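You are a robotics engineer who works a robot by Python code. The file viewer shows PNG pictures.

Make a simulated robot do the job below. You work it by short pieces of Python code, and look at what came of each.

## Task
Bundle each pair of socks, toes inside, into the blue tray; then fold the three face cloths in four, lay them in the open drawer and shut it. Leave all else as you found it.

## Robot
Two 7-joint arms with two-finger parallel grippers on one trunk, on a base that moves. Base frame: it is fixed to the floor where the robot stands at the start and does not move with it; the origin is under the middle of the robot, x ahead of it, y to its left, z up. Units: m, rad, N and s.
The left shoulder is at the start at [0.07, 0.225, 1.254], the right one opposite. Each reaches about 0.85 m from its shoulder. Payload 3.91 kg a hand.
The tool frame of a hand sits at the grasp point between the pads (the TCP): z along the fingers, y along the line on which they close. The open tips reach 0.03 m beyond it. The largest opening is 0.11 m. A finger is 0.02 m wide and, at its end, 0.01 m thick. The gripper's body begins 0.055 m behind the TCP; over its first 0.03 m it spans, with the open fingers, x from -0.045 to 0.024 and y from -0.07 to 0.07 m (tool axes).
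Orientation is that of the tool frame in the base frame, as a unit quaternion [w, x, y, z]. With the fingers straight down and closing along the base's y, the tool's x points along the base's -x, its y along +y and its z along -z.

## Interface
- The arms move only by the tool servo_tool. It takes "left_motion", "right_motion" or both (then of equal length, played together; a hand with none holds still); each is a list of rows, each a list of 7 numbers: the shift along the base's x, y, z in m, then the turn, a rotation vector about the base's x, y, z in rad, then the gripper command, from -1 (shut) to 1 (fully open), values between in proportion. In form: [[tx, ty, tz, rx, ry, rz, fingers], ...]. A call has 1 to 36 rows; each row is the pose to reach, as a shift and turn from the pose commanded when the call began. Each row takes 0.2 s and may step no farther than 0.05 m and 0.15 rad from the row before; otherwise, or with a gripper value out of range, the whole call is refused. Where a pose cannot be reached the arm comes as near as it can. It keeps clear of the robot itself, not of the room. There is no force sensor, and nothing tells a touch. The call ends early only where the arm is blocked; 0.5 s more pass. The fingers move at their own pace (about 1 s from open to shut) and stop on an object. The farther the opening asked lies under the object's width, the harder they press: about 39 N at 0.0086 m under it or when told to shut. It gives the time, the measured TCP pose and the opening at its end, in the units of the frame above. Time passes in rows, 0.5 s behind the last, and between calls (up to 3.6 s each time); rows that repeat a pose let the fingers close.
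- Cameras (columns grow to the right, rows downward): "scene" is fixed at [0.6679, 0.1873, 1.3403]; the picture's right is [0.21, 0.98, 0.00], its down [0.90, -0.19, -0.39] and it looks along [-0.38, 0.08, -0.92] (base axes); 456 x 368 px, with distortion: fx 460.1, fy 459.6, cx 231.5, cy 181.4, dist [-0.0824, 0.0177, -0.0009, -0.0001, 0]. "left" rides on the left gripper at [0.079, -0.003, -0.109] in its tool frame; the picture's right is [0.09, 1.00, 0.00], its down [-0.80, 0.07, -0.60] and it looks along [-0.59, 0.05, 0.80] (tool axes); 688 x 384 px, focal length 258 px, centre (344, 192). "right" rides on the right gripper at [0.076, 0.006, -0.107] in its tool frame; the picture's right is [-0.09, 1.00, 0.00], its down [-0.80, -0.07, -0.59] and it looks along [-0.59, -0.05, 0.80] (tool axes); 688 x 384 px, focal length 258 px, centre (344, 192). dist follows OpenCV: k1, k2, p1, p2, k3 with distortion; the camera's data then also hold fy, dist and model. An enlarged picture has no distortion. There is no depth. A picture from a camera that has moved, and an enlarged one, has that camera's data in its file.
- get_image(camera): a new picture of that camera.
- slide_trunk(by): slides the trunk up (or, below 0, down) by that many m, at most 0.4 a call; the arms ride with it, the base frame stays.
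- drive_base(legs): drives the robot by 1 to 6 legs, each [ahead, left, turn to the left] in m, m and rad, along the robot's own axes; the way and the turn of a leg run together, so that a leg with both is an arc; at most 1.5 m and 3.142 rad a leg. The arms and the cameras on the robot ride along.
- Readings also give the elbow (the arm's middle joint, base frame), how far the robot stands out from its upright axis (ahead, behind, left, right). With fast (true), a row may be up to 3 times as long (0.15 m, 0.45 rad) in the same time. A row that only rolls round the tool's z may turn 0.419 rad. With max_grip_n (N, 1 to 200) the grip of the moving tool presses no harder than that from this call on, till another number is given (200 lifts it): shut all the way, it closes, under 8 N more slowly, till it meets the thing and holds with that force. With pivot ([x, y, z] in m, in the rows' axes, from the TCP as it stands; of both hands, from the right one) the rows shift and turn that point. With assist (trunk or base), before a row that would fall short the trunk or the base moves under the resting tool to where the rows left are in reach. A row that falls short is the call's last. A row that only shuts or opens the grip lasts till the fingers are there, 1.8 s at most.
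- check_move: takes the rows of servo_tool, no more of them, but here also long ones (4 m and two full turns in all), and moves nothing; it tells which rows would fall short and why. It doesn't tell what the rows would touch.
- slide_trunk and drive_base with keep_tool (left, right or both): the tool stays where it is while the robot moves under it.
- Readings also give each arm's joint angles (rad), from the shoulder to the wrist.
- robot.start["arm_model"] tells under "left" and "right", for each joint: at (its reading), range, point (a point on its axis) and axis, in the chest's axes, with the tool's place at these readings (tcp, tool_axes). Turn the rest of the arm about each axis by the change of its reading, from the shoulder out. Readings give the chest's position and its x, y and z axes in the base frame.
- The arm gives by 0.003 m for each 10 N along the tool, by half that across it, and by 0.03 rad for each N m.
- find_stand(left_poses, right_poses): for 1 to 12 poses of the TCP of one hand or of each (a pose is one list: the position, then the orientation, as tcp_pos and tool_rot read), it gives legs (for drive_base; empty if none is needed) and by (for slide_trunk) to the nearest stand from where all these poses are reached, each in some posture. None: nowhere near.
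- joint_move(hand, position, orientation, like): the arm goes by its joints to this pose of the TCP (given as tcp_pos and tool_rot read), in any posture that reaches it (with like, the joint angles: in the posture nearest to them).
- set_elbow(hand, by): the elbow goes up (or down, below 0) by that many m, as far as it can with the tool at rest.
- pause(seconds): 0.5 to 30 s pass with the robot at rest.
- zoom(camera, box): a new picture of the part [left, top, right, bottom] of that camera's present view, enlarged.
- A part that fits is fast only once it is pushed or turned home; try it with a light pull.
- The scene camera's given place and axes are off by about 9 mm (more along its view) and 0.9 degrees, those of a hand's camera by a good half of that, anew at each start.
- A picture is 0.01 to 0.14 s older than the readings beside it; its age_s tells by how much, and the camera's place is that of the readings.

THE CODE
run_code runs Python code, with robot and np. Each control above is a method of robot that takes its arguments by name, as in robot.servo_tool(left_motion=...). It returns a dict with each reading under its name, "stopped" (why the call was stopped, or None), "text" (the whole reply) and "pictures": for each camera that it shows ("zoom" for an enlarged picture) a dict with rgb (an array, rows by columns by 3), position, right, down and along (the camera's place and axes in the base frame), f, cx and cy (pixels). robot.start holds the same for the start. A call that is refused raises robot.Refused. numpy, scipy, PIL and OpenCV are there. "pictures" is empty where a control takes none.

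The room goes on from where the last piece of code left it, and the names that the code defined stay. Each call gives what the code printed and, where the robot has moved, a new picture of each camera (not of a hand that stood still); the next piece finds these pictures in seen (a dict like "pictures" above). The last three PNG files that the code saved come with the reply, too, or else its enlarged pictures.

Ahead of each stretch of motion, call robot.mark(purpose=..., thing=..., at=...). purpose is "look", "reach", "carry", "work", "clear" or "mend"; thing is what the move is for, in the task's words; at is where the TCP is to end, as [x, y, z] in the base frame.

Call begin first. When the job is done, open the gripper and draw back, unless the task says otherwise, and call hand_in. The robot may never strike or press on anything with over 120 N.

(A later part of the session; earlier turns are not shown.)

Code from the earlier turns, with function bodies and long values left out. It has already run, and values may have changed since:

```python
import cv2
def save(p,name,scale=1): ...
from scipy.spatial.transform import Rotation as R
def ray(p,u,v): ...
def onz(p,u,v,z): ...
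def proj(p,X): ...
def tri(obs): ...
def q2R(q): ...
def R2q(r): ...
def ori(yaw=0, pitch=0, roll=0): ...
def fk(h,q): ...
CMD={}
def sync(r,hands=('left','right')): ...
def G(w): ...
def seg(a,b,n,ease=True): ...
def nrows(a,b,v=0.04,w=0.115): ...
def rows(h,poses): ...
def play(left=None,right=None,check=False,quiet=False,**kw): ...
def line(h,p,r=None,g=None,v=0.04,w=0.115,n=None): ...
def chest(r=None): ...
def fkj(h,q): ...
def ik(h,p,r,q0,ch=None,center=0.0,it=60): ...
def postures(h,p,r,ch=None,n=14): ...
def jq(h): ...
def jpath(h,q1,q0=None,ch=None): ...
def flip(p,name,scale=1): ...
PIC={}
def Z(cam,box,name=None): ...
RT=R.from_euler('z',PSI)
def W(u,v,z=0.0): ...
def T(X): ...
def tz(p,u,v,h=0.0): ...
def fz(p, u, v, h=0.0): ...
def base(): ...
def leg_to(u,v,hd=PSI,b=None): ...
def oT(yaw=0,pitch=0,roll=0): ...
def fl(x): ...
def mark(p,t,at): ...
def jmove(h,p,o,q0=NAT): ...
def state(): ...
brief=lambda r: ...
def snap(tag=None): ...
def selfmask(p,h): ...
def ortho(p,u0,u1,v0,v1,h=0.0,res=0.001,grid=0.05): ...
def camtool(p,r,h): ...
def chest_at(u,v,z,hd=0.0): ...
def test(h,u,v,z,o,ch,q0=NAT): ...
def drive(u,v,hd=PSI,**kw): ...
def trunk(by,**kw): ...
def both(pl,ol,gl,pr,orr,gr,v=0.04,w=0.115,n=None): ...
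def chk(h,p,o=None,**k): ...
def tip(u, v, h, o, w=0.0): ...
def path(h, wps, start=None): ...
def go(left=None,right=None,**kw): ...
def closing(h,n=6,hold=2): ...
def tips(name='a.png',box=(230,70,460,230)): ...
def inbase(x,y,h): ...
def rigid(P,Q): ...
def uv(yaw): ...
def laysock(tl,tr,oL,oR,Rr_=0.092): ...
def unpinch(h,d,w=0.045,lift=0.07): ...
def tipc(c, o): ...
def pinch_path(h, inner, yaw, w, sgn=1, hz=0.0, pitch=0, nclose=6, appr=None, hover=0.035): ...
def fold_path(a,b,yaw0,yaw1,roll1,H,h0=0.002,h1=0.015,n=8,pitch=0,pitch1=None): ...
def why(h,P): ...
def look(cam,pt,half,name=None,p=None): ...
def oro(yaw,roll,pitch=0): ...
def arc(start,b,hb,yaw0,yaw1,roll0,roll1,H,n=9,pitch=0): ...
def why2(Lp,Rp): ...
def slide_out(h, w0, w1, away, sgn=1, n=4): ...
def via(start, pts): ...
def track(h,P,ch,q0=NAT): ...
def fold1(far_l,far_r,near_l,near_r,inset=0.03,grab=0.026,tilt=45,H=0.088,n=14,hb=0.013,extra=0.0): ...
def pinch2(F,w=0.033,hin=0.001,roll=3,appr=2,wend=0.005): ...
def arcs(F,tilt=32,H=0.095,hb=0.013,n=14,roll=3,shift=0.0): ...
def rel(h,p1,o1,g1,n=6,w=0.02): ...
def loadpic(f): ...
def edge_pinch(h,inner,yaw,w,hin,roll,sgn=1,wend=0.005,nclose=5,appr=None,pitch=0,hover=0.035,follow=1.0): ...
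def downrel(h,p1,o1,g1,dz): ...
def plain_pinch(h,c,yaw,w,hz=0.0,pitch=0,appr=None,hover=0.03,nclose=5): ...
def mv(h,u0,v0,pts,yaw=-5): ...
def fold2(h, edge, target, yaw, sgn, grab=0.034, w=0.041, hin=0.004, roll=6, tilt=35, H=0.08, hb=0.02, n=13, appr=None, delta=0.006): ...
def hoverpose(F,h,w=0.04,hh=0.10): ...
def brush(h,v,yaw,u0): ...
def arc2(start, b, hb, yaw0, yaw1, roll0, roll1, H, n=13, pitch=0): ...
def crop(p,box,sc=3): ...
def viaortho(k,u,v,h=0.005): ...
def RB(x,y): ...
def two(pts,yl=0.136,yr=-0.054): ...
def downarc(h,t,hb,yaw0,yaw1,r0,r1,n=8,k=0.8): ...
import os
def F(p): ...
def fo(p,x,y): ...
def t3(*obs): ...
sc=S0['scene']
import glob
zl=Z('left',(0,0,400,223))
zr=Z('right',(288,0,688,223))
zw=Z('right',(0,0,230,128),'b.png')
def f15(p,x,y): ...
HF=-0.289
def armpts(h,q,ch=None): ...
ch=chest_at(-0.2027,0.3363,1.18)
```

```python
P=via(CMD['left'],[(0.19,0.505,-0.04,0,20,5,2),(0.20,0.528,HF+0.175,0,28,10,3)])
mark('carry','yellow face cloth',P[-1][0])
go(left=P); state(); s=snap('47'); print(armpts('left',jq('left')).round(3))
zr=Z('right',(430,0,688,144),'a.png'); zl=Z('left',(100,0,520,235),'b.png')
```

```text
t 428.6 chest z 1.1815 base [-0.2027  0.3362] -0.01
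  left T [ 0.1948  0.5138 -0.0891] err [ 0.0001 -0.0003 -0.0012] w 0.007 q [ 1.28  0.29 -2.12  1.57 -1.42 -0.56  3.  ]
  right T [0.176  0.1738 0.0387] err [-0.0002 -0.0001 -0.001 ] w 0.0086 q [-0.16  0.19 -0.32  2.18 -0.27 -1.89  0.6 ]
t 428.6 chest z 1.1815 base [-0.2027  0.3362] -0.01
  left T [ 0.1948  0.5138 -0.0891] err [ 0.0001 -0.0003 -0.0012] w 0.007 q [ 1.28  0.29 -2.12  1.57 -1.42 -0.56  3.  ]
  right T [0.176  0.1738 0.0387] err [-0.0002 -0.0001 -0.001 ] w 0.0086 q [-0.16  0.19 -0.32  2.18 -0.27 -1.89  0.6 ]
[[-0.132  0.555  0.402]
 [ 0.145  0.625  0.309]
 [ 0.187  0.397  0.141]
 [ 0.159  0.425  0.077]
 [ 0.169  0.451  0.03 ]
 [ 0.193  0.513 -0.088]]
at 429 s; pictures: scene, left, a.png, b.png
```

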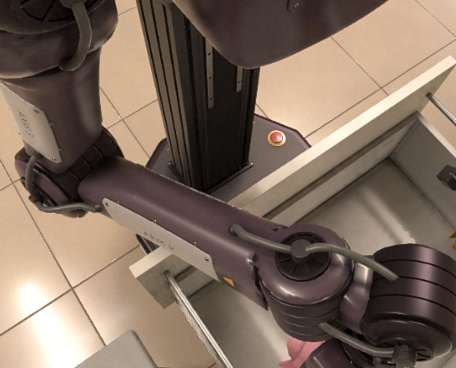

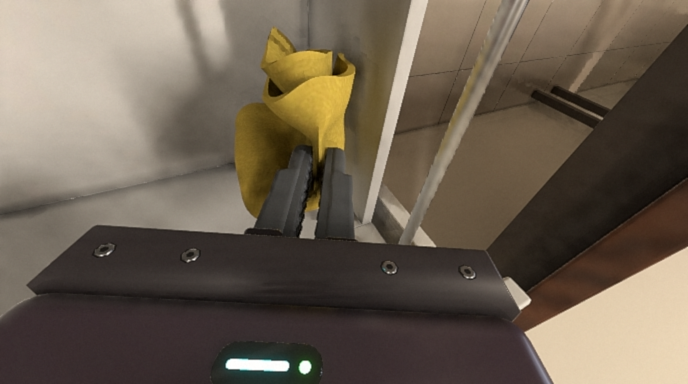

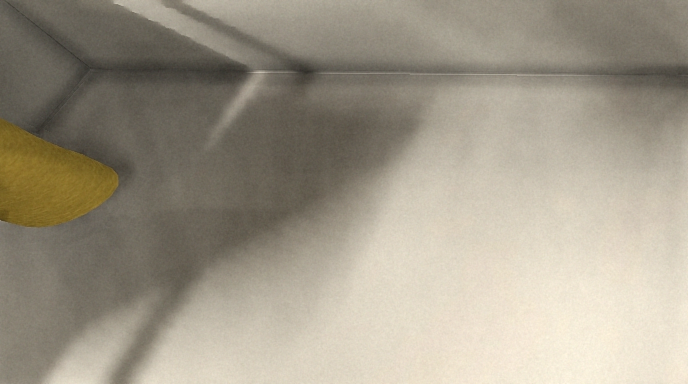

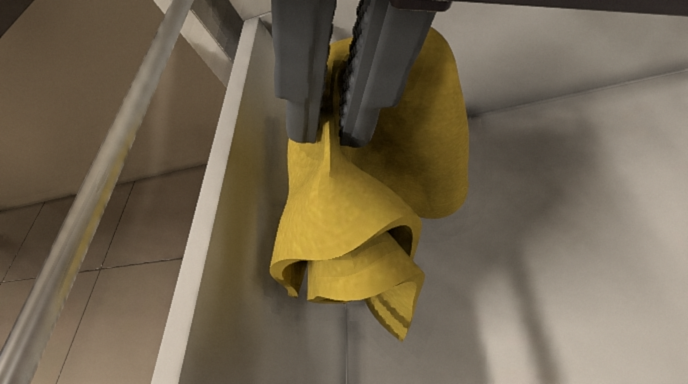

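```python
print(t3(fo(zr,118,180),fo(zl,445,215)), t3(fo(zr,118,180),fo(zl,466,195)))
for hh in (-0.2,-0.22,-0.24,-0.26): print(hh,tz(*fo(zl,403,340),hh),tz(*fo(zl,297,297),hh),tz(*fo(zr,118,180),hh))
print('floor corner',t3(fo(zr,88,69),fo(PIC['left21'],88,197),fo(PIC['left42'],115,200)),tz(*fo(zr,88,69),HF))
q=jq('left')
for u,v,hh,rl,pt in ((0.2,0.535,HF+0.135,30,10),(0.2,0.47,HF+0.075,30,10),(0.205,0.40,HF+0.025,24,12)):
    o=oro(0,rl,pt); q,e,m,el=ik('left',tipc((u,v,hh),o),o,q,center=0.1); print(np.round(q,2),armpts('left',q)[1:4].round(3).tolist())
print(armpts('right',jq('right')).round(3))
```

```text
(array([ 0.2422,  0.5116, -0.2695]), array([0.0077, 0.0077])) (array([ 0.2358,  0.4936, -0.2449]), array([0.0042, 0.0042]))
-0.2 [ 0.1466  0.5263 -0.2   ] [ 0.1667  0.5766 -0.2   ] [ 0.2215  0.4601 -0.2   ]
-0.22 [ 0.152   0.5317 -0.22  ] [ 0.1741  0.5871 -0.22  ] [ 0.2298  0.4761 -0.22  ]
-0.24 [ 0.1573  0.5371 -0.24  ] [ 0.1816  0.5976 -0.24  ] [ 0.2381  0.4921 -0.24  ]
-0.26 [ 0.1627  0.5426 -0.26  ] [ 0.189   0.6081 -0.26  ] [ 0.2465  0.508  -0.26  ]
floor corner (array([ 0.3171,  0.5777, -0.2763]), array([0.0034, 0.0022, 0.0026])) [ 0.3215  0.5852 -0.289 ]
[ 1.14  0.28 -2.06  1.4  -1.39 -0.66  2.88] [[0.13, 0.621, 0.271], [0.195, 0.404, 0.097], [0.162, 0.427, 0.034]]
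[ 0.81  0.11 -1.71  0.99 -1.32 -0.96  2.56] [[0.084, 0.569, 0.193], [0.205, 0.365, 0.035], [0.162, 0.362, -0.026]]
[ 0.63  0.01 -1.51  0.8  -0.84 -1.11  2.03] [[0.045, 0.539, 0.16], [0.182, 0.351, -0.007], [0.159, 0.312, -0.067]]
[[-0.133  0.105  0.401]
 [-0.16   0.055  0.106]
 [ 0.089  0.16   0.199]
 [ 0.144  0.205  0.224]
 [ 0.152  0.196  0.171]
 [ 0.174  0.173  0.039]]
at 429 s; pictures: none, as the robot has not moved
```

```python
P=via(CMD['left'],[(0.198,0.532,HF+0.14,0,30,12,1),(0.198,0.49,HF+0.117,0,30,13,2),(0.20,0.445,HF+0.085,0,29,14,2),(0.203,0.41,HF+0.055,0,26,14,2)])
q=jq('left')
for p,o,g in P:
    q,e,m,el=ik('left',p,o,q,center=0.1); J=fkj('left',q)[3]; print(armpts('left',q)[2].round(3),RT.inv().apply(chest()[1]@J[3:,4]).round(2))
mark('carry','yellow face cloth',P[-1][0])
go(left=P); state(); s=snap('48'); print(armpts('left',jq('left')).round(3))
zl=Z('left',(150,0,600,251),'b.png'); zr=Z('right',(380,0,688,172),'a.png')
```

```text
[0.186 0.4   0.1  ] [-0.87 -0.38  0.32]
[0.187 0.382 0.087] [-0.84 -0.41  0.35]
[0.188 0.365 0.075] [-0.8  -0.45  0.39]
[0.194 0.36  0.057] [-0.67 -0.55  0.5 ]
[0.189 0.377 0.034] [-0.38 -0.59  0.71]
[0.171 0.381 0.019] [-0.3  -0.58  0.76]
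[0.163 0.372 0.007] [-0.29 -0.6   0.75]
t 431.9 chest z 1.1812 base [-0.2027  0.3362] -0.01
  left T [ 0.1954  0.3963 -0.2084] err [-0.0003 -0.0009 -0.0006] w 0.007 q [ 0.88 -0.09 -2.    0.87 -1.19 -0.76  2.68]
  right T [0.1761 0.1733 0.0385] err [-0.0001 -0.0007 -0.0012] w 0.0086 q [-0.15  0.19 -0.32  2.18 -0.27 -1.9   0.6 ]
t 431.9 chest z 1.1812 base [-0.2027  0.3362] -0.01
  left T [ 0.1954  0.3963 -0.2084] err [-0.0003 -0.0009 -0.0006] w 0.007 q [ 0.88 -0.09 -2.    0.87 -1.19 -0.76  2.68]
  right T [0.1761 0.1733 0.0385] err [-0.0001 -0.0007 -0.0012] w 0.0086 q [-0.15  0.19 -0.32  2.18 -0.27 -1.9   0.6 ]
[[-0.133  0.555  0.402]
 [ 0.092  0.51   0.207]
 [ 0.178  0.306  0.026]
 [ 0.147  0.314 -0.042]
 [ 0.16   0.337 -0.09 ]
 [ 0.194  0.395 -0.207]]
at 432 s; pictures: scene, left, b.png, a.png
```

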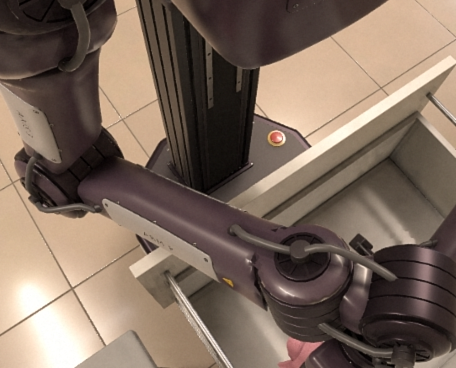

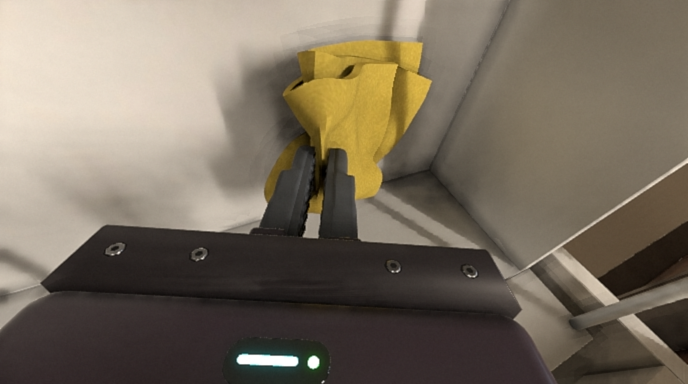

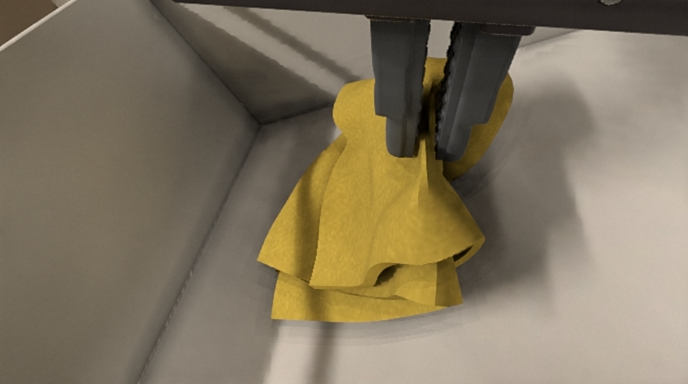

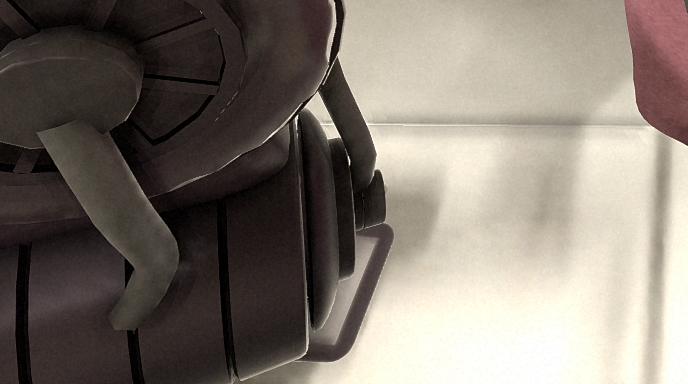

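```python
print('floor corner',t3(fo(zl,260,123),fo(PIC['left21'],88,197),fo(PIC['left27'],161,164),fo(PIC['left42'],115,200)),tz(*fo(zl,260,123),HF))
P=via(CMD['left'],[(0.205,0.392,HF+0.036,0,20,12,2),(0.205,0.383,HF+0.024,0,15,10,2)])
mark('carry','yellow face cloth',P[-1][0])
go(left=P,quiet=True)
p=CMD['left'][0]; o=CMD['left'][1]
P=path('left',[(None,None,G(0.04),2),(None,None,None,1),(p+RT.apply([-0.004,-0.004,0.04]),None,None,2),(W(0.17,0.44,HF+0.19),oro(0,5,5),None,4)])
mark('clear','yellow face cloth',P[-1][0])
go(left=P); state(); s=snap('49')
zl=look('left',(0.2,0.44,HF+0.01),0.15,'b.png')
save(ortho(s['left'],0.05,0.35,0.28,0.62,HF+0.01,res=0.0006),'a.png')
```

```text
floor corner (array([ 0.3208,  0.5859, -0.2843]), array([0.0048, 0.0032, 0.0011, 0.0028])) [ 0.3228  0.5843 -0.289 ]
t 436.1 chest z 1.1809 base [-0.2027  0.3362] -0.01
  left T [ 0.17    0.4398 -0.0996] err [-0.     -0.0002 -0.0006] w 0.0399 q [ 1.1   0.5  -1.82  1.7  -1.18 -0.59  2.74]
  right T [0.1761 0.1736 0.0385] err [-0.0001 -0.0004 -0.0012] w 0.0086 q [-0.15  0.19 -0.32  2.18 -0.27 -1.9   0.6 ]
t 436.1 chest z 1.1809 base [-0.2027  0.3362] -0.01
  left T [ 0.17    0.4398 -0.0996] err [-0.     -0.0002 -0.0006] w 0.0399 q [ 1.1   0.5  -1.82  1.7  -1.18 -0.59  2.74]
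  right T [0.1761 0.1736 0.0385] err [-0.0001 -0.0004 -0.0012] w 0.0086 q [-0.15  0.19 -0.32  2.18 -0.27 -1.9   0.6 ]
at 436 s; pictures: scene, left, b.png, a.png
```

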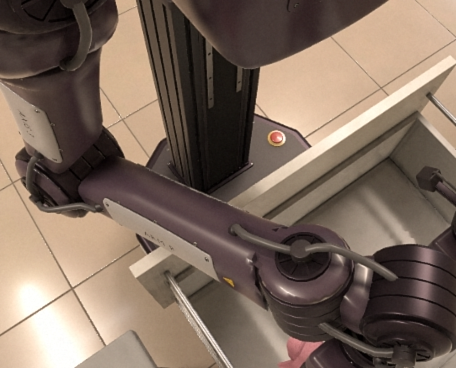

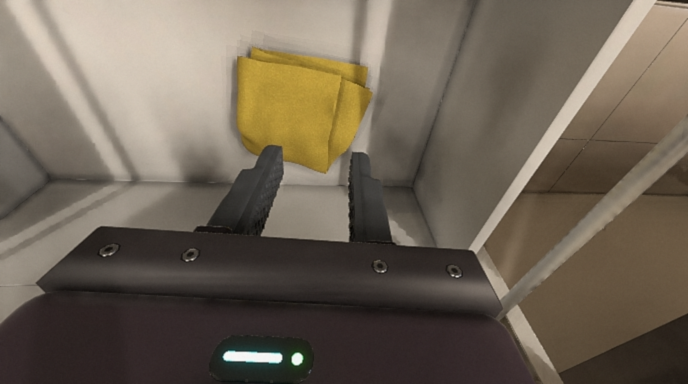

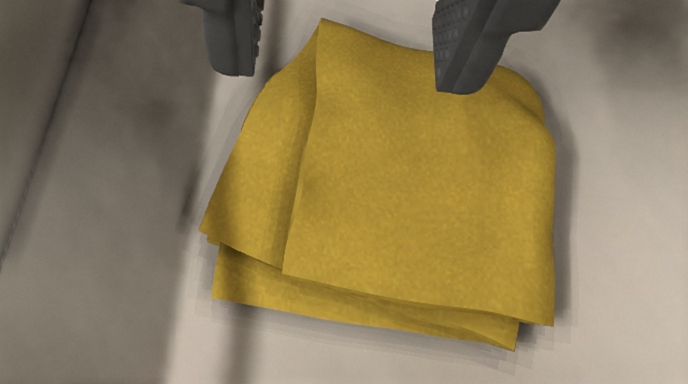

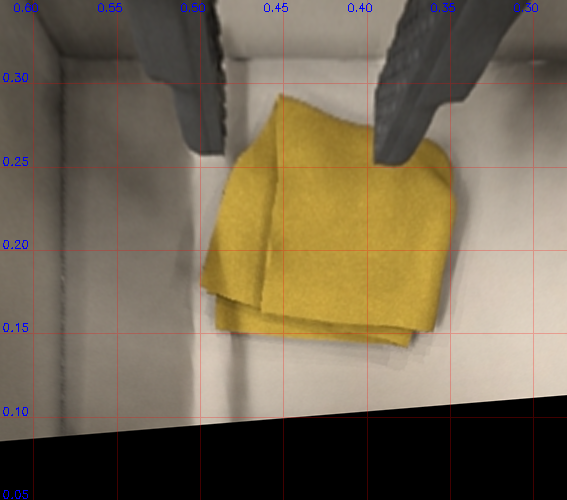

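```python
PL=path('left',[(W(0.12,0.50,0.10),oro(3,-5,8),None,7)])
PR=via(CMD['right'],[(0.19,0.163,-0.04,0,-20,9,2),(0.20,0.146,HF+0.175,0,-28,10,2),(0.203,0.142,HF+0.14,0,-30,10,1),(0.205,0.184,HF+0.117,0,-30,11,2),(0.207,0.228,HF+0.085,0,-29,11,2),(0.208,0.26,HF+0.057,0,-26,11,2)])
q=jq('right')
for p,o,g in PR:
    q,e,m,el=ik('right',p,o,q,center=0.1); print(armpts('right',q)[1:4].round(3).tolist())
mark('carry','pink face cloth',PR[-1][0])
go(PL,PR); state(); s=snap('50'); print(armpts('right',jq('right')).round(3))
zr=Z('right',(90,0,540,251),'b.png')
```

```text
[[-0.137, 0.024, 0.112], [0.1, 0.17, 0.177], [0.151, 0.222, 0.195]]
[[-0.113, 0.003, 0.119], [0.108, 0.18, 0.155], [0.156, 0.237, 0.164]]
[[-0.095, -0.012, 0.127], [0.114, 0.182, 0.122], [0.159, 0.243, 0.121]]
[[-0.075, -0.018, 0.133], [0.121, 0.186, 0.089], [0.162, 0.248, 0.077]]
[[-0.06, -0.014, 0.135], [0.126, 0.189, 0.059], [0.165, 0.25, 0.039]]
[[-0.049, 0.0, 0.132], [0.127, 0.209, 0.049], [0.164, 0.271, 0.027]]
[[-0.038, 0.016, 0.13], [0.128, 0.23, 0.038], [0.163, 0.292, 0.015]]
[[-0.03, 0.036, 0.127], [0.13, 0.251, 0.025], [0.164, 0.312, -0.0]]
[[-0.022, 0.059, 0.125], [0.132, 0.272, 0.013], [0.165, 0.333, -0.015]]
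[[-0.019, 0.074, 0.124], [0.132, 0.283, 0.003], [0.165, 0.344, -0.026]]
[[-0.016, 0.089, 0.124], [0.133, 0.295, -0.006], [0.166, 0.355, -0.038]]
t 439.5 chest z 1.181 base [-0.2027  0.3362] -0.01
  left T [0.1197 0.4997 0.0992] err [-0.0003 -0.0003 -0.0008] w 0.0399 q [ 1.38  1.03 -1.55  2.44 -1.44 -0.3   3.02]
  right T [ 0.2021  0.2721 -0.2062] err [-0.0002 -0.0008 -0.0007] w 0.0084 q [ 0.39  0.13 -1.19  1.1  -0.19 -1.45  1.23]
t 439.5 chest z 1.181 base [-0.2027  0.3362] -0.01
  left T [0.1197 0.4997 0.0992] err [-0.0003 -0.0003 -0.0008] w 0.0399 q [ 1.38  1.03 -1.55  2.44 -1.44 -0.3   3.02]
  right T [ 0.2021  0.2721 -0.2062] err [-0.0002 -0.0008 -0.0007] w 0.0084 q [ 0.39  0.13 -1.19  1.1  -0.19 -1.45  1.23]
[[-0.133  0.107  0.401]
 [-0.013  0.086  0.126]
 [ 0.137  0.292 -0.003]
 [ 0.163  0.354 -0.038]
 [ 0.174  0.33  -0.086]
 [ 0.201  0.271 -0.205]]
at 440 s; pictures: scene, right, left, b.png
```

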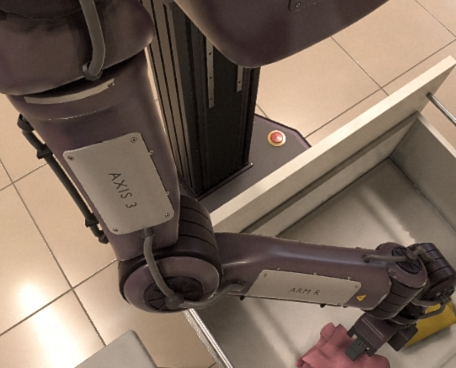

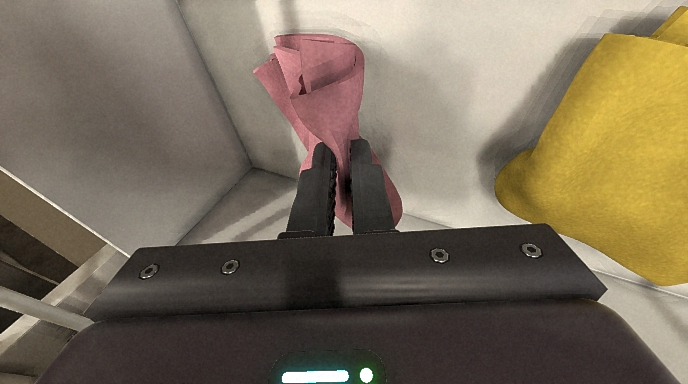

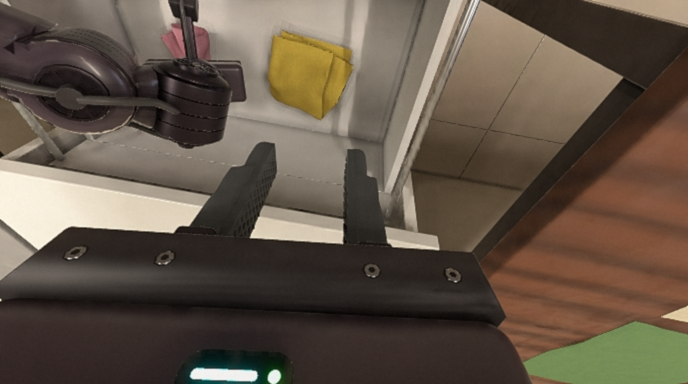

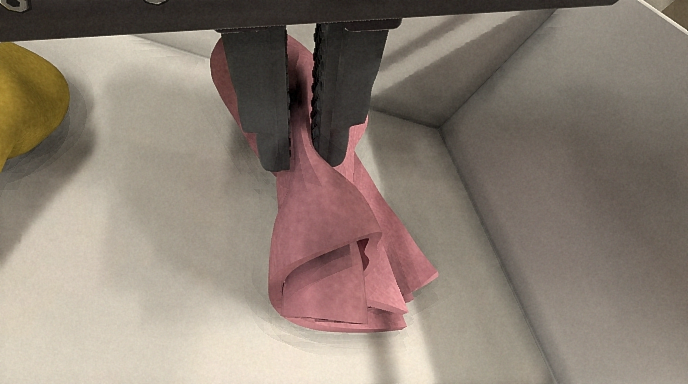

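```python
a=robot.zoom(camera='scene',box=[280,290,400,368])['pictures']['zoom']; save(a,'a.png')
zl=Z('left',(130,0,260,73),'b.png')
zr=Z('right',(200,10,440,170),'c.png')
```

```text
at 440 s; pictures: a.png, b.png, c.png
```

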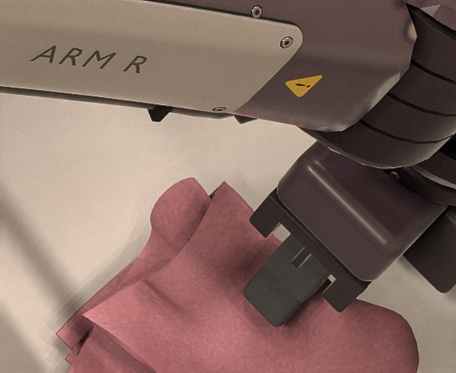

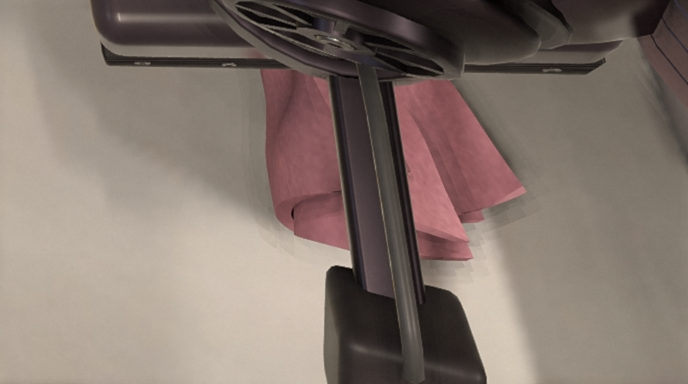

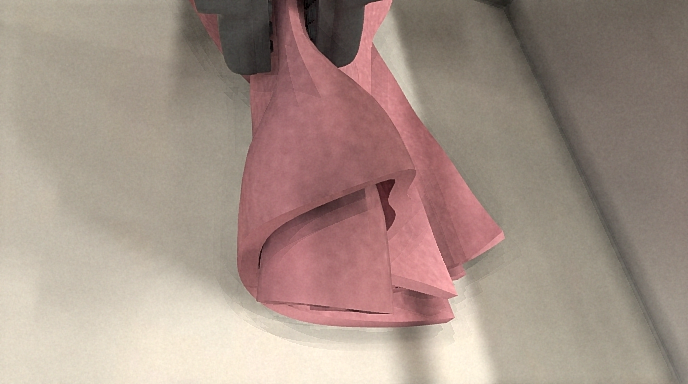

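```python
P=via(CMD['right'],[(0.212,0.283,HF+0.042,-8,-31,10,2),(0.215,0.302,HF+0.027,-16,-34,8,2)])
q=jq('right')
for p,o,g in P:
    q,e,m,el=ik('right',p,o,q,center=0.1); print(armpts('right',q)[1:4].round(3).tolist())
mark('carry','pink face cloth',P[-1][0])
go(right=P); state(); s=snap('51')
zr=Z('right',(130,0,500,207),'b.png')
a=robot.zoom(camera='scene',box=[280,270,430,368])['pictures']['zoom']; save(a,'a.png')
```

```text
[[-0.004, 0.123, 0.13], [0.149, 0.319, -0.012], [0.177, 0.377, -0.049]]
[[0.006, 0.164, 0.14], [0.158, 0.345, -0.02], [0.19, 0.399, -0.061]]
[[0.016, 0.215, 0.163], [0.167, 0.368, -0.024], [0.204, 0.414, -0.071]]
[[0.015, 0.211, 0.161], [0.168, 0.361, -0.029], [0.209, 0.403, -0.075]]
Traceback (most recent call last):
  File "code152", line 6, in <module>
    go(right=P); state(); s=snap('51')
    ~~^^^^^^^^^
  File "code26", line 18, in go
    if 'every row is in reach' not in t or 'short' in t: raise Exception('CHECK: '+t)
                                                         ^^^^^^^^^^^^^^^^^^^^^^^^^^^^
Exception: CHECK: right hand would fall short: row 3, 4 (row 3: the arm would meet the robot's body; short by 0.013 m and 0.087 rad; the last pose is in reach with the trunk moved by -0.1 m; with assist the robot looks for a place from which the rows are in reach)
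at 440 s; pictures: scene
```

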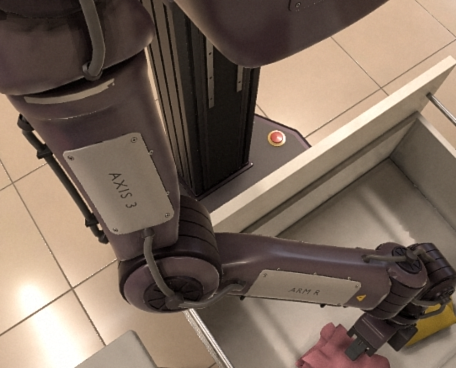

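```python
for u,v,rl,pt in ((0.21,0.302,-29,12),(0.205,0.302,-26,13),(0.205,0.30,-22,13),(0.2,0.298,-18,13)):
    P=via(CMD['right'],[((0.208+u)/2,0.283,HF+0.042,-8,(rl-26)/2,12,2),(u,v,HF+0.027,-16,rl,pt,2)])
    try:
        mark('carry','pink face cloth',P[-1][0]); go(right=P); print('done',u,v,rl,pt); break
    except Exception as e: print(rl,str(e)[:150])
s=snap('51')
zr=Z('right',(130,0,500,207),'b.png')
a=robot.zoom(camera='scene',box=[280,270,430,368])['pictures']['zoom']; save(a,'a.png')
```

```text
-29 CHECK: right hand would fall short: row 4 (row 4: the arm would meet the robot's body; short by 0.015 m and 0.087 rad; the last pose is in reach with 
-26 CHECK: right hand would fall short: row 4 (row 4: the arm would meet the robot's body; short by 0.008 m and 0.035 rad; the last pose is in reach with 
t 440.8 chest z 1.181 base [-0.2027  0.3362] -0.01
  left T [0.1198 0.4999 0.0992] err [-0.0002 -0.0001 -0.0008] w 0.0399 q [ 1.38  1.02 -1.55  2.44 -1.45 -0.3   3.02]
  right T [ 0.2016  0.3116 -0.2357] err [ 0.     -0.0008 -0.0008] w 0.0084 q [ 0.4  -0.09 -1.13  0.78 -0.05 -1.36  1.34]
done 0.205 0.3 -22 13
at 441 s; pictures: scene, right, b.png, a.png
```

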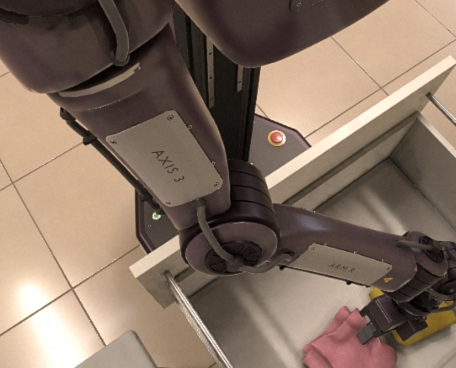

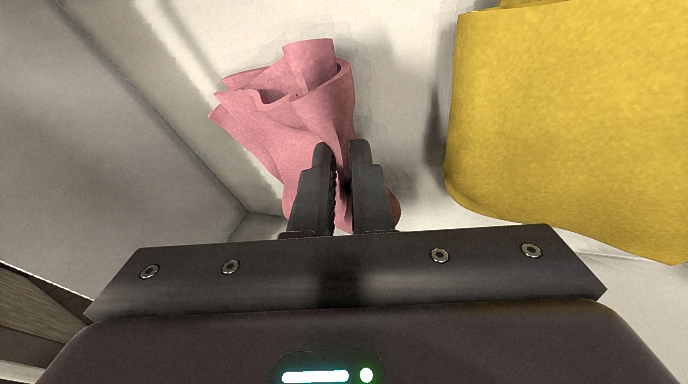

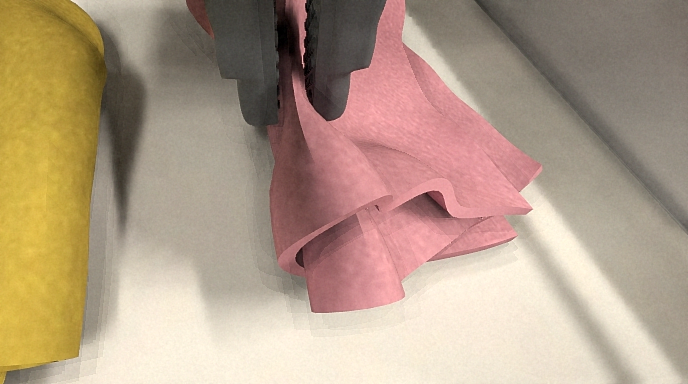

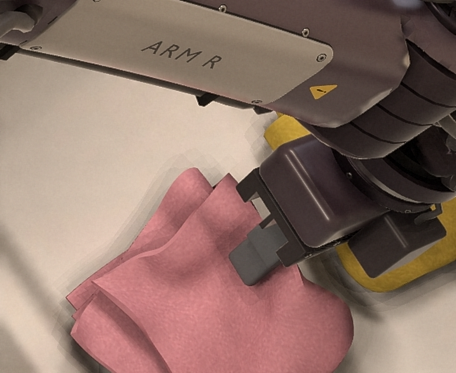

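```python
c=T(CMD['right'][0]+CMD['right'][1].apply([0,0,0.03])); print(c)
P=path('right',[(None,None,G(0.036),2),(None,None,None,1)])
P+=via(P[-1],[(0.207,0.322,HF+0.043,-14,-14,13,2),(0.2,0.32,HF+0.08,-10,-10,11,1)])
P+=path('right',[(W(0.16,0.26,HF+0.20),oro(0,-3,8),G(0.05),4)],start=P[-1])
mark('clear','pink face cloth',P[-1][0])
go(right=P); s=snap('52')
zr=look('right',(0.2,0.26,HF+0.01),0.16,'b.png')
a=robot.zoom(camera='scene',box=[280,270,430,368])['pictures']['zoom']; save(a,'c.png')
save(ortho(s['right'],0.05,0.35,0.1,0.52,HF+0.01,res=0.0006),'a.png')
```

```text
[ 0.205  0.3   -0.262]
t 448.5 chest z 1.181 base [-0.2027  0.3362] -0.01
  left T [0.1197 0.4997 0.0992] err [-0.0003 -0.0003 -0.0008] w 0.0399 q [ 1.38  1.03 -1.55  2.44 -1.44 -0.3   3.01]
  right T [ 0.1597  0.2586 -0.0896] err [-0.0003 -0.0014 -0.0006] w 0.0505 q [-0.11  0.24 -0.56  1.84 -0.4  -1.52  0.99]
at 448 s; pictures: scene, right, b.png, c.png, a.png
```

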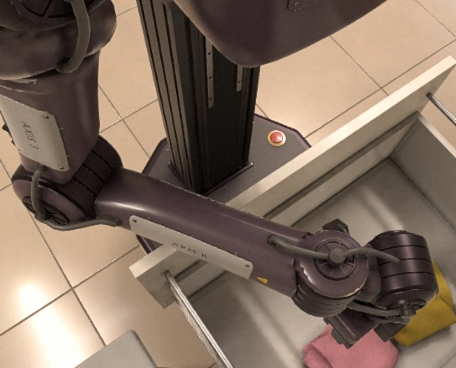

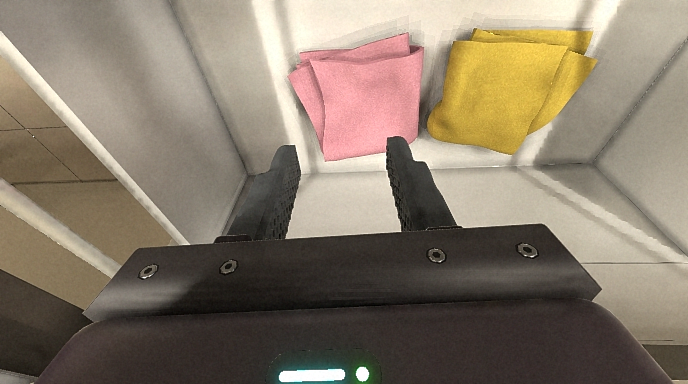

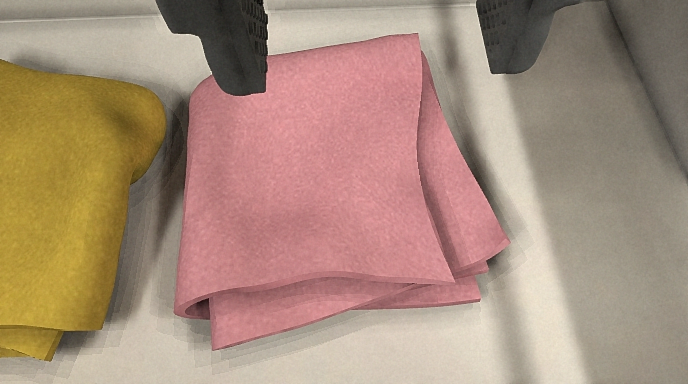

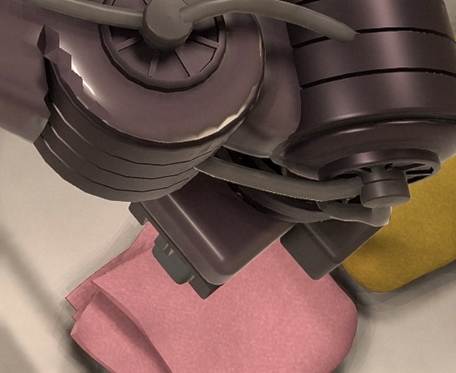

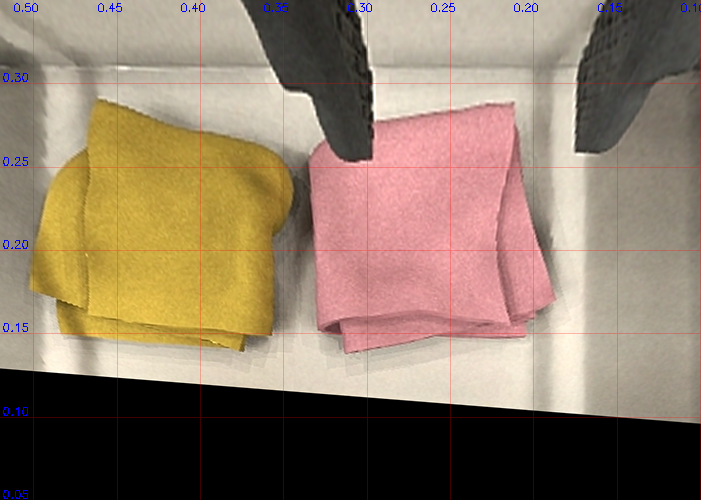

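```python
fs=sorted(glob.glob('pics/*_scene.json'),key=lambda f:int(os.path.basename(f).split('_')[0]))[-8:]
print(fs)
ims=[]
for f in fs:
    p=loadpic(f); lf=f.replace('scene','left'); 
    if not os.path.exists(lf): continue
    pl=loadpic(lf); print(f,T(pl['position']))
    if abs(T(pl['position'])[2]-0.0)<0.03 and len(ims)<1:
        k=6; x0,y0=380,140; im=cv2.resize(p['rgb'][y0:y0+90,x0:456],None,fx=k,fy=k,interpolation=cv2.INTER_CUBIC)
        o=oro(0,5,5); tcp=W(0.17,0.4398,-0.0996)
        for X,col in (([0.079,-0.003,-0.109],(255,0,0)),([0.10,0,-0.109],(0,255,0)),([0.12,0,-0.109],(0,255,0)),([0.10,0,-0.14],(0,0,255)),([0.12,0,-0.14],(0,0,255)),([0.06,0,-0.14],(0,0,255))):
            c=(proj(p,tcp+o.apply(X))-[x0,y0]+0.5)*k; cv2.circle(im,tuple(int(t) for t in c),4,col,-1)
        ims.append(im)
if ims: save(ims[0],'a.png')
print('front wall top L',[tz(sc,417.5,112,h) for h in (-0.10,-0.12,-0.14)])
print('front floor L',tz(sc,390,157.5,HF),'R',tz(sc,189,298,HF))
```

```text
['pics/698_scene.json', 'pics/705_scene.json', 'pics/712_scene.json', 'pics/721_scene.json', 'pics/727_scene.json', 'pics/732_scene.json', 'pics/741_scene.json', 'pics/749_scene.json']
pics/698_scene.json [0.1044 0.4706 0.1554]
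pics/705_scene.json [ 0.0936  0.473  -0.0027]
pics/712_scene.json [ 0.0867  0.3597 -0.128 ]
pics/721_scene.json [0.0743 0.4362 0.0056]
pics/727_scene.json [0.0223 0.5126 0.1945]
pics/732_scene.json [0.0223 0.5126 0.1945]
pics/741_scene.json [0.0223 0.5128 0.1945]
pics/749_scene.json [0.0223 0.5126 0.1946]
front wall top L [array([-0.0365,  0.5649, -0.1   ]), array([-0.041 ,  0.5798, -0.12  ]), array([-0.0455,  0.5948, -0.14  ])]
front floor L [-0.0339  0.5796 -0.289 ] R [-0.039   0.0836 -0.289 ]
at 448 s; pictures: a.png
```

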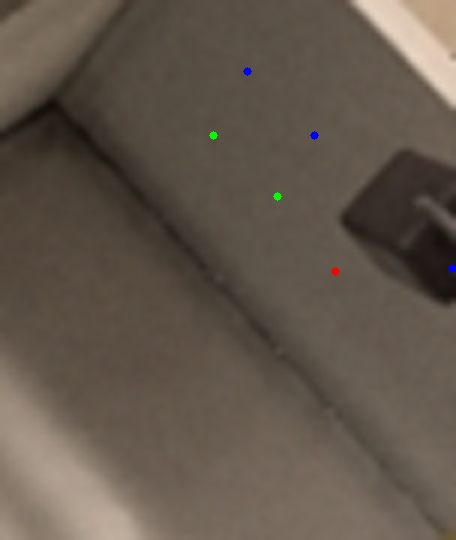

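```python
p=loadpic('pics/721_scene.json'); k=8; x0,y0=390,140; im=cv2.resize(p['rgb'][y0:y0+80,x0:456],None,fx=k,fy=k,interpolation=cv2.INTER_CUBIC)
o=oro(0,5,5); tcp=W(0.17,0.4398,-0.0996)
for X,col in (([0.079,-0.003,-0.109],(255,0,0)),([0.10,0,-0.109],(0,255,0)),([0.12,0,-0.109],(0,255,0)),([0.10,0,-0.14],(0,0,255)),([0.12,0,-0.14],(0,0,255)),([0.06,0,-0.14],(0,0,255))):
    c=(proj(p,tcp+o.apply(X))-[x0,y0]+0.5)*k; cv2.circle(im,tuple(int(t) for t in c),4,col,-1)
save(im,'a.png')
# reach for the white cloth and its place
ch=chest(); q=jq('right')
for name,c,o in (('pinch',(0.09,-0.177,0.005),oro(0,8,0)),('lift',(0.08,-0.13,0.17),oro(0,10,10)),('over',(0.10,0.25,0.15),oro(0,15,10)),('mid',(0.08,0.40,-0.08),oro(0,25,-3)),('touch',(0.052,0.43,HF+0.14),oro(0,30,-12)),('end',(0.052,0.28,HF+0.025),oro(0,20,-14))):
    for z in (1.181,1.33):
        ch=chest_at(-0.2027,0.3363,z); qq,e,m,el=ik('right',tipc(c,o),o,q,ch,center=0.2); print(name,z,np.round(qq,2),round(e,3),armpts('right',qq,ch)[1:4].round(2).tolist(),'cam',T(tipc(c,o)+o.apply([0.105,0,-0.125])).round(3))
```

```text
pinch 1.181 [ 0.12 -0.03  1.04  1.89 -0.11 -2.01 -0.93] 0.019 [[-0.09, 0.1, 0.1], [0.05, -0.14, 0.18], [0.09, -0.2, 0.21]] cam [-0.015 -0.199  0.158]
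pinch 1.33 [ 0.14  0.02  1.21  1.45 -0.79 -1.68 -0.41] 0.0 [[-0.08, 0.09, 0.25], [0.02, -0.18, 0.22], [0.09, -0.21, 0.22]] cam [-0.015 -0.199  0.158]
lift 1.181 [ 0.11 -0.4   1.04  2.44 -0.17 -2.01 -0.98] 0.121 [[-0.09, 0.21, 0.12], [-0.0, -0.03, 0.25], [0.03, -0.08, 0.29]] cam [-0.05  -0.153  0.302]
lift 1.33 [ 0.23 -0.28  1.23  2.11 -0.2  -2.01 -1.02] 0.017 [[-0.06, 0.17, 0.27], [0.01, -0.09, 0.34], [0.04, -0.16, 0.37]] cam [-0.05  -0.153  0.302]
over 1.181 [-0.28 -0.08 -0.4   2.51  0.   -2.01  0.37] 0.044 [[-0.2, 0.14, 0.11], [0.03, 0.2, 0.28], [0.08, 0.21, 0.33]] cam [-0.03   0.215  0.28 ]
over 1.33 [-0.6  -0.03 -0.33  2.39  0.11 -1.59  0.15] 0.0 [[-0.29, 0.13, 0.29], [-0.01, 0.19, 0.34], [0.06, 0.19, 0.36]] cam [-0.03   0.215  0.28 ]
mid 1.181 [-0.48 -0.3  -0.32  1.92 -0.48 -1.5   0.63] 0.0 [[-0.25, 0.2, 0.14], [0.03, 0.26, 0.11], [0.09, 0.31, 0.12]] cam [-0.017  0.332  0.065]
mid 1.33 [-0.12  0.08 -0.56  1.38 -0.69 -0.92  1.18] 0.0 [[-0.15, 0.1, 0.25], [0.07, 0.24, 0.14], [0.09, 0.31, 0.12]] cam [-0.017  0.332  0.065]
touch 1.181 [-0.28 -0.28 -0.18  1.53 -1.09 -1.32  1.13] 0.0 [[-0.19, 0.2, 0.12], [0.07, 0.25, 0.03], [0.1, 0.32, 0.04]] cam [-0.018  0.343  0.001]
touch 1.33 [ 0.05 -0.05 -0.56  0.87 -0.73 -0.7   1.05] 0.0 [[-0.1, 0.14, 0.25], [0.09, 0.26, 0.07], [0.1, 0.32, 0.04]] cam [-0.018  0.343  0.001]
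end 1.181 [-0.2  -0.01 -0.1   1.29 -0.95 -1.15  0.93] 0.0 [[-0.17, 0.11, 0.1], [0.07, 0.14, -0.05], [0.11, 0.21, -0.06]] cam [-0.012  0.22  -0.099]
end 1.33 [ 0.34 -0.15  0.37  0.05 -0.   -0.66 -0.3 ] 0.004 [[-0.01, 0.15, 0.28], [0.08, 0.2, 0.01], [0.1, 0.21, -0.06]] cam [-0.012  0.22  -0.099]
at 448 s; pictures: a.png
```

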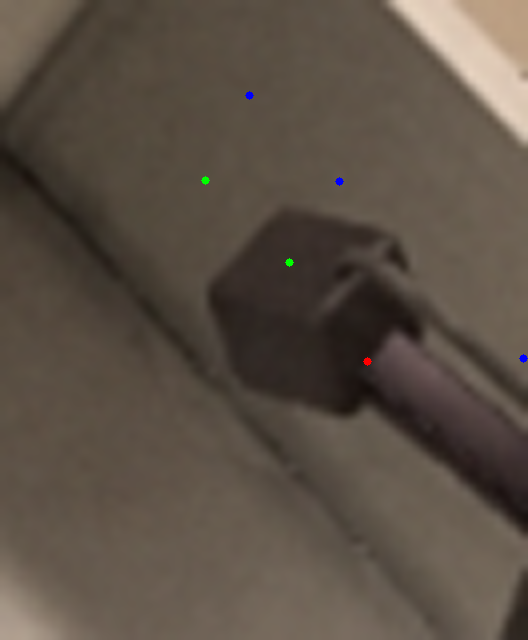

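```python
PW=edge_pinch('right',(0.093,-0.153),4,0.05,0.008,8,sgn=1,appr=5,follow=0.0,hover=0.06)
hov=PW[4]
mark('reach','white face cloth',PW[-1][0])
trunk(0.18)
P=path('right',[(W(0.12,0.03,0.135),oro(2,3,6),None,6)])
# one flowing arc to the hover pose
a=CMD['right']; n=12; P=[]
for i in range(1,n+1):
    s=i/n; e=0.5*s+0.5*(3*s*s-2*s**3); dr=(hov[1]*a[1].inv()).as_rotvec()
    P.append([a[0]+(hov[0]-a[0])*e+np.array([0,0,0.035*np.sin(np.pi*s)]),R.from_rotvec(dr*e)*a[1],hov[2]])
go(right=P); s=snap('53')
save(ortho(s['right'],-0.02,0.23,-0.28,0.0,0.015,res=0.0005),'a.png')
```

```text
t 455.2 chest z 1.3612 base [-0.2028  0.3363] -0.01
  left T [0.1198 0.4989 0.2794] err [-0.0008 -0.0011  0.001 ] w 0.0399 q [ 1.35  1.03 -1.52  2.44 -1.46 -0.3   3.01]
  right T [ 0.0942 -0.1826  0.0955] err [-0.0008 -0.0007  0.0013] w 0.0505 q [ 0.05  0.01  0.93  1.6   0.23 -1.76 -1.23]
at 455 s; pictures: scene, right, left, a.png
```

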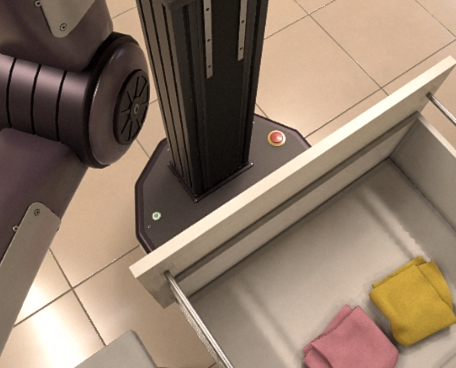

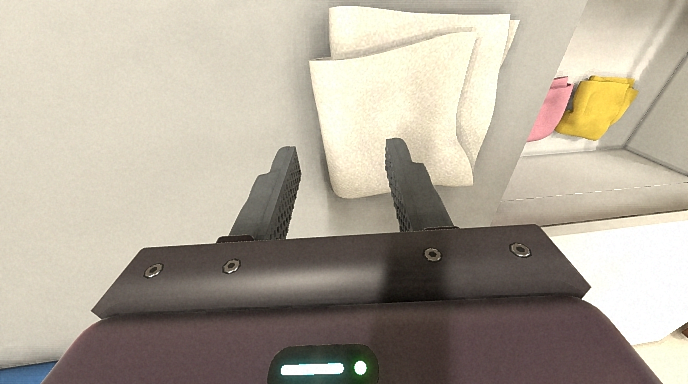

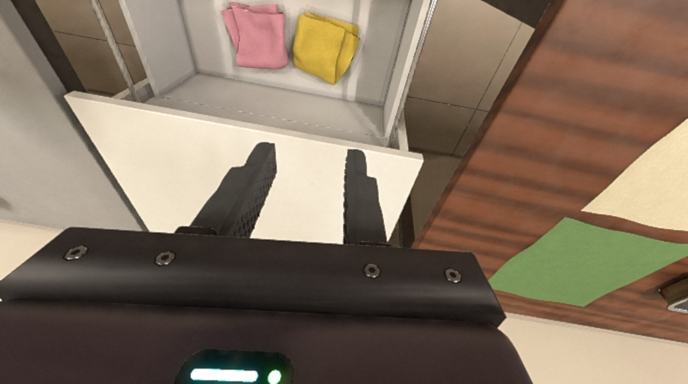

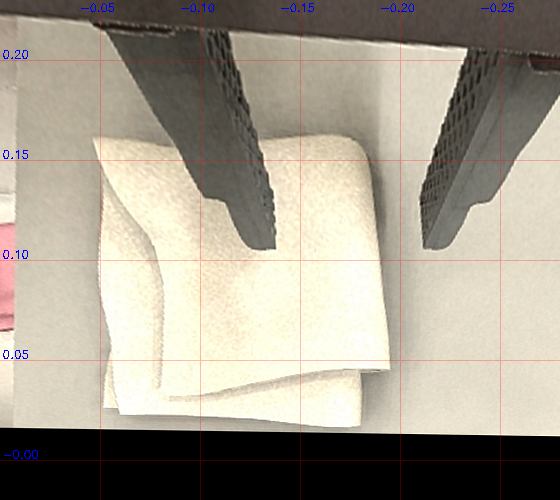

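```python
PW=edge_pinch('right',(0.088,-0.149),4,0.05,0.009,8,sgn=1,appr=1,follow=0.0,hover=0.04)
mark('reach','white face cloth',PW[-1][0])
go(right=PW); s=snap('54')
b=Z('right',(200,0,560,230),'a.png')
```

```text
t 459.2 chest z 1.3612 base [-0.2027  0.3362] -0.01
  left T [0.1197 0.4997 0.2793] err [-0.0009 -0.0003  0.0009] w 0.0399 q [ 1.35  1.03 -1.52  2.44 -1.46 -0.3   3.01]
  right T [ 0.0898 -0.1802  0.0405] err [-0.0002 -0.0023  0.0053] w 0.0099 q [ 0.07 -0.01  0.97  1.45  0.21 -1.59 -1.25]
at 459 s; pictures: scene, right, a.png
```

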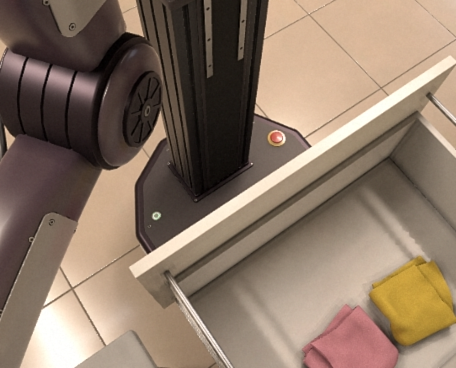

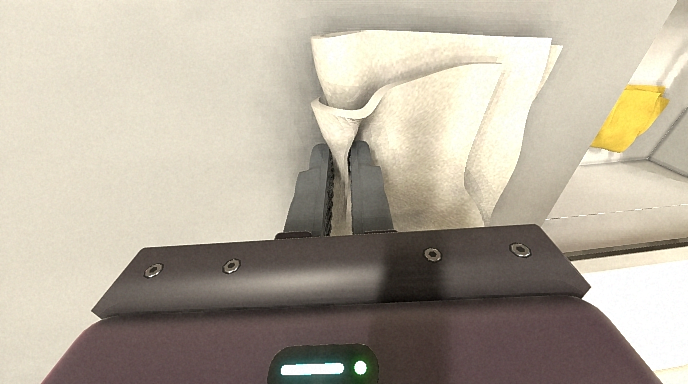

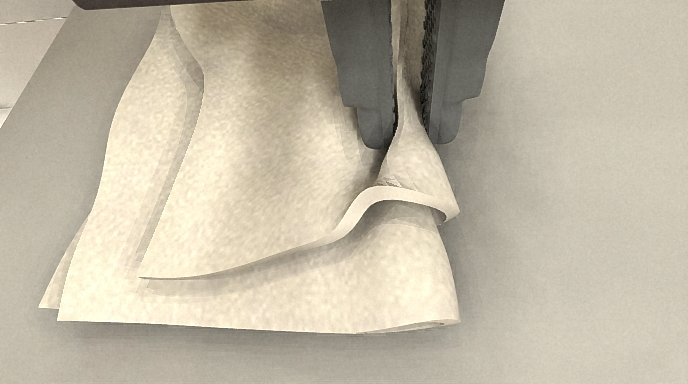

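```python
for pt in (10,14,18,22):
    P=via(CMD['right'],[(0.09,-0.163,0.045,4,12,pt*0.15,2),(0.093,-0.13,0.105,3,12,pt*0.55,2),(0.10,-0.075,0.17,2,12,pt,3)])
    try:
        mark('carry','white face cloth',P[-1][0]); go(right=P); print('pitch',pt); break
    except Exception as e: print(pt,str(e)[:200])
s=snap('55'); b=Z('right',(160,0,560,230),'a.png'); PTW=pt
```

```text
t 461.9 chest z 1.3616 base [-0.2027  0.3362] -0.01
  left T [0.1198 0.4992 0.2794] err [-0.0008 -0.0008  0.001 ] w 0.0399 q [ 1.35  1.03 -1.52  2.44 -1.46 -0.31  3.01]
  right T [ 0.0939 -0.0819  0.2007] err [-0.0011 -0.0006  0.0018] w 0.0086 q [-0.09 -0.18  0.78  2.12  0.49 -2.   -1.26]
pitch 10
at 462 s; pictures: scene, right, a.png
```

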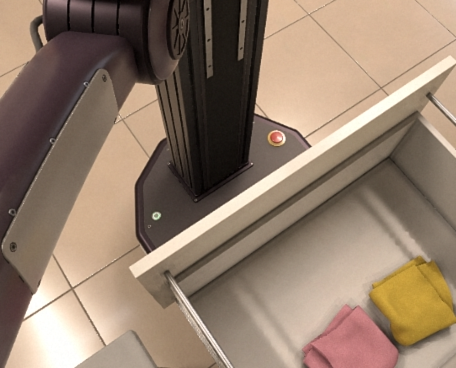

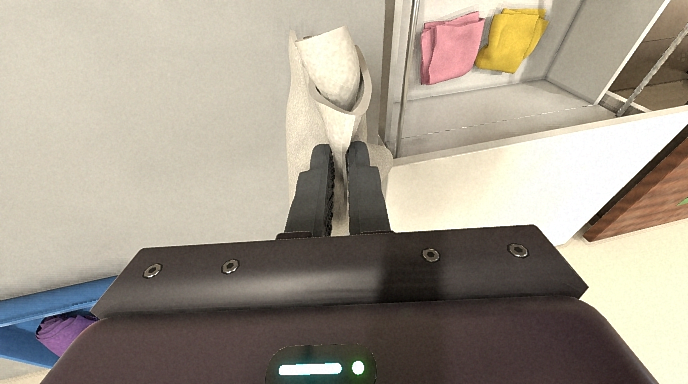

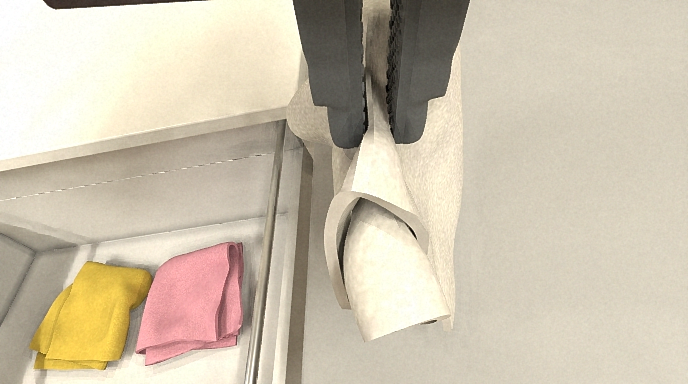

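```python
P=via(CMD['right'],[(0.105,0.02,0.175,1,13,13,2),(0.11,0.16,0.165,0,15,12,3),(0.095,0.29,0.11,0,21,2,4),(0.075,0.37,0.055,0,25,-7,2),(0.058,0.403,0.018,0,28,-12,2)])
mark('carry','white face cloth',P[-1][0]-[0,0,0.13])
go(right=P); print(armpts('right',jq('right')).round(3))
trunk(-0.13); state(); s=snap('56'); print(armpts('right',jq('right')).round(3))
b=Z('right',(100,0,600,279),'a.png')
a=robot.zoom(camera='scene',box=[230,150,456,368])['pictures']['zoom']; save(a,'c.png')
```

```text
Traceback (most recent call last):
  File "code160", line 3, in <module>
    go(right=P); print(armpts('right',jq('right')).round(3))
    ~~^^^^^^^^^
  File "code26", line 18, in go
    if 'every row is in reach' not in t or 'short' in t: raise Exception('CHECK: '+t)
                                                         ^^^^^^^^^^^^^^^^^^^^^^^^^^^^
Exception: CHECK: right hand would fall short: row 1, 9, 10, 11, 12, 13 (row 1: the arm would meet the robot's body; short by 0.036 m and 0.017 rad; another posture of the arm reaches the last pose; with assist the robot looks for a place from which the rows are in reach)
at 463 s; pictures: scene
```

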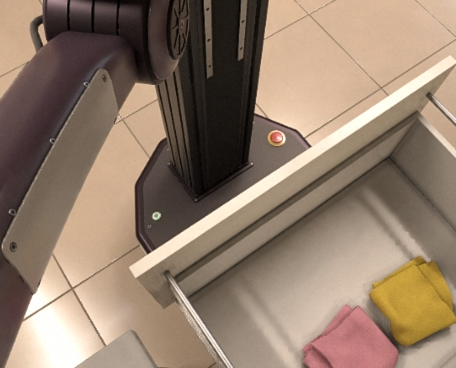

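```python
def ck(h,P):
    try: return robot.check_move(**{h+'_motion':rows(h,P)})['text'][:260]
    except Exception as e: return 'REF '+str(e)[:200]
for name,pts in {
 'a':[(0.115,-0.04,0.17,1,12,16,1),(0.13,0.04,0.17,0,13,20,2),(0.13,0.16,0.16,0,15,18,3)],
 'b':[(0.125,-0.04,0.168,1,10,15,1),(0.15,0.04,0.165,0,10,18,2),(0.15,0.16,0.15,0,15,15,3)],
 'c':[(0.125,-0.04,0.168,1,10,15,1),(0.15,0.04,0.165,0,10,18,2),(0.15,0.16,0.15,0,15,15,3),(0.13,0.28,0.07,0,22,5,4),(0.09,0.36,0.02,0,27,-5,3),(0.058,0.39,-0.02,0,28,-12,2)],
 'd':[(0.125,-0.04,0.168,1,10,15,1),(0.15,0.04,0.165,0,10,18,2),(0.15,0.16,0.15,0,15,15,3),(0.14,0.26,0.04,0,22,5,4),(0.11,0.35,-0.04,0,27,-3,3),(0.07,0.39,-0.09,0,28,-10,2),(0.056,0.40,HF+0.175,0,28,-12,1)],
 }.items():
    print(name,ck('right',via(CMD['right'],pts)))
```

```text
a right hand would fall short: row 1, 2, 3, 4, 5, 6 (row 1: the arm would meet the robot's body; short by 0.034 m and 0.105 rad; another posture of the arm reaches the last pose; with assist the robot looks for a place from which the rows are in reach)
b right hand would fall short: row 1, 2, 3, 4, 5, 6 (row 1: the arm would meet the robot's body; short by 0.039 m and 0.087 rad; another posture of the arm reaches the last pose; with assist the robot looks for a place from which the rows are in reach)
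c right hand would fall short: row 1, 2, 3, 4, 5, 6, 7, 8, 9, 10, 11, 12, 13, 14, 15 (row 1: the arm would meet the robot's body; short by 0.039 m and 0.087 rad; another posture of the arm reaches the last pose; with assist the robot looks for a place from which
d right hand would fall short: row 1, 2, 3, 4, 5, 6, 7, 8, 9, 10, 11, 12, 13, 14, 15, 16 (row 1: the arm would meet the robot's body; short by 0.039 m and 0.087 rad; another posture of the arm reaches the last pose; with assist the robot looks for a place from w
at 463 s; pictures: scene
```

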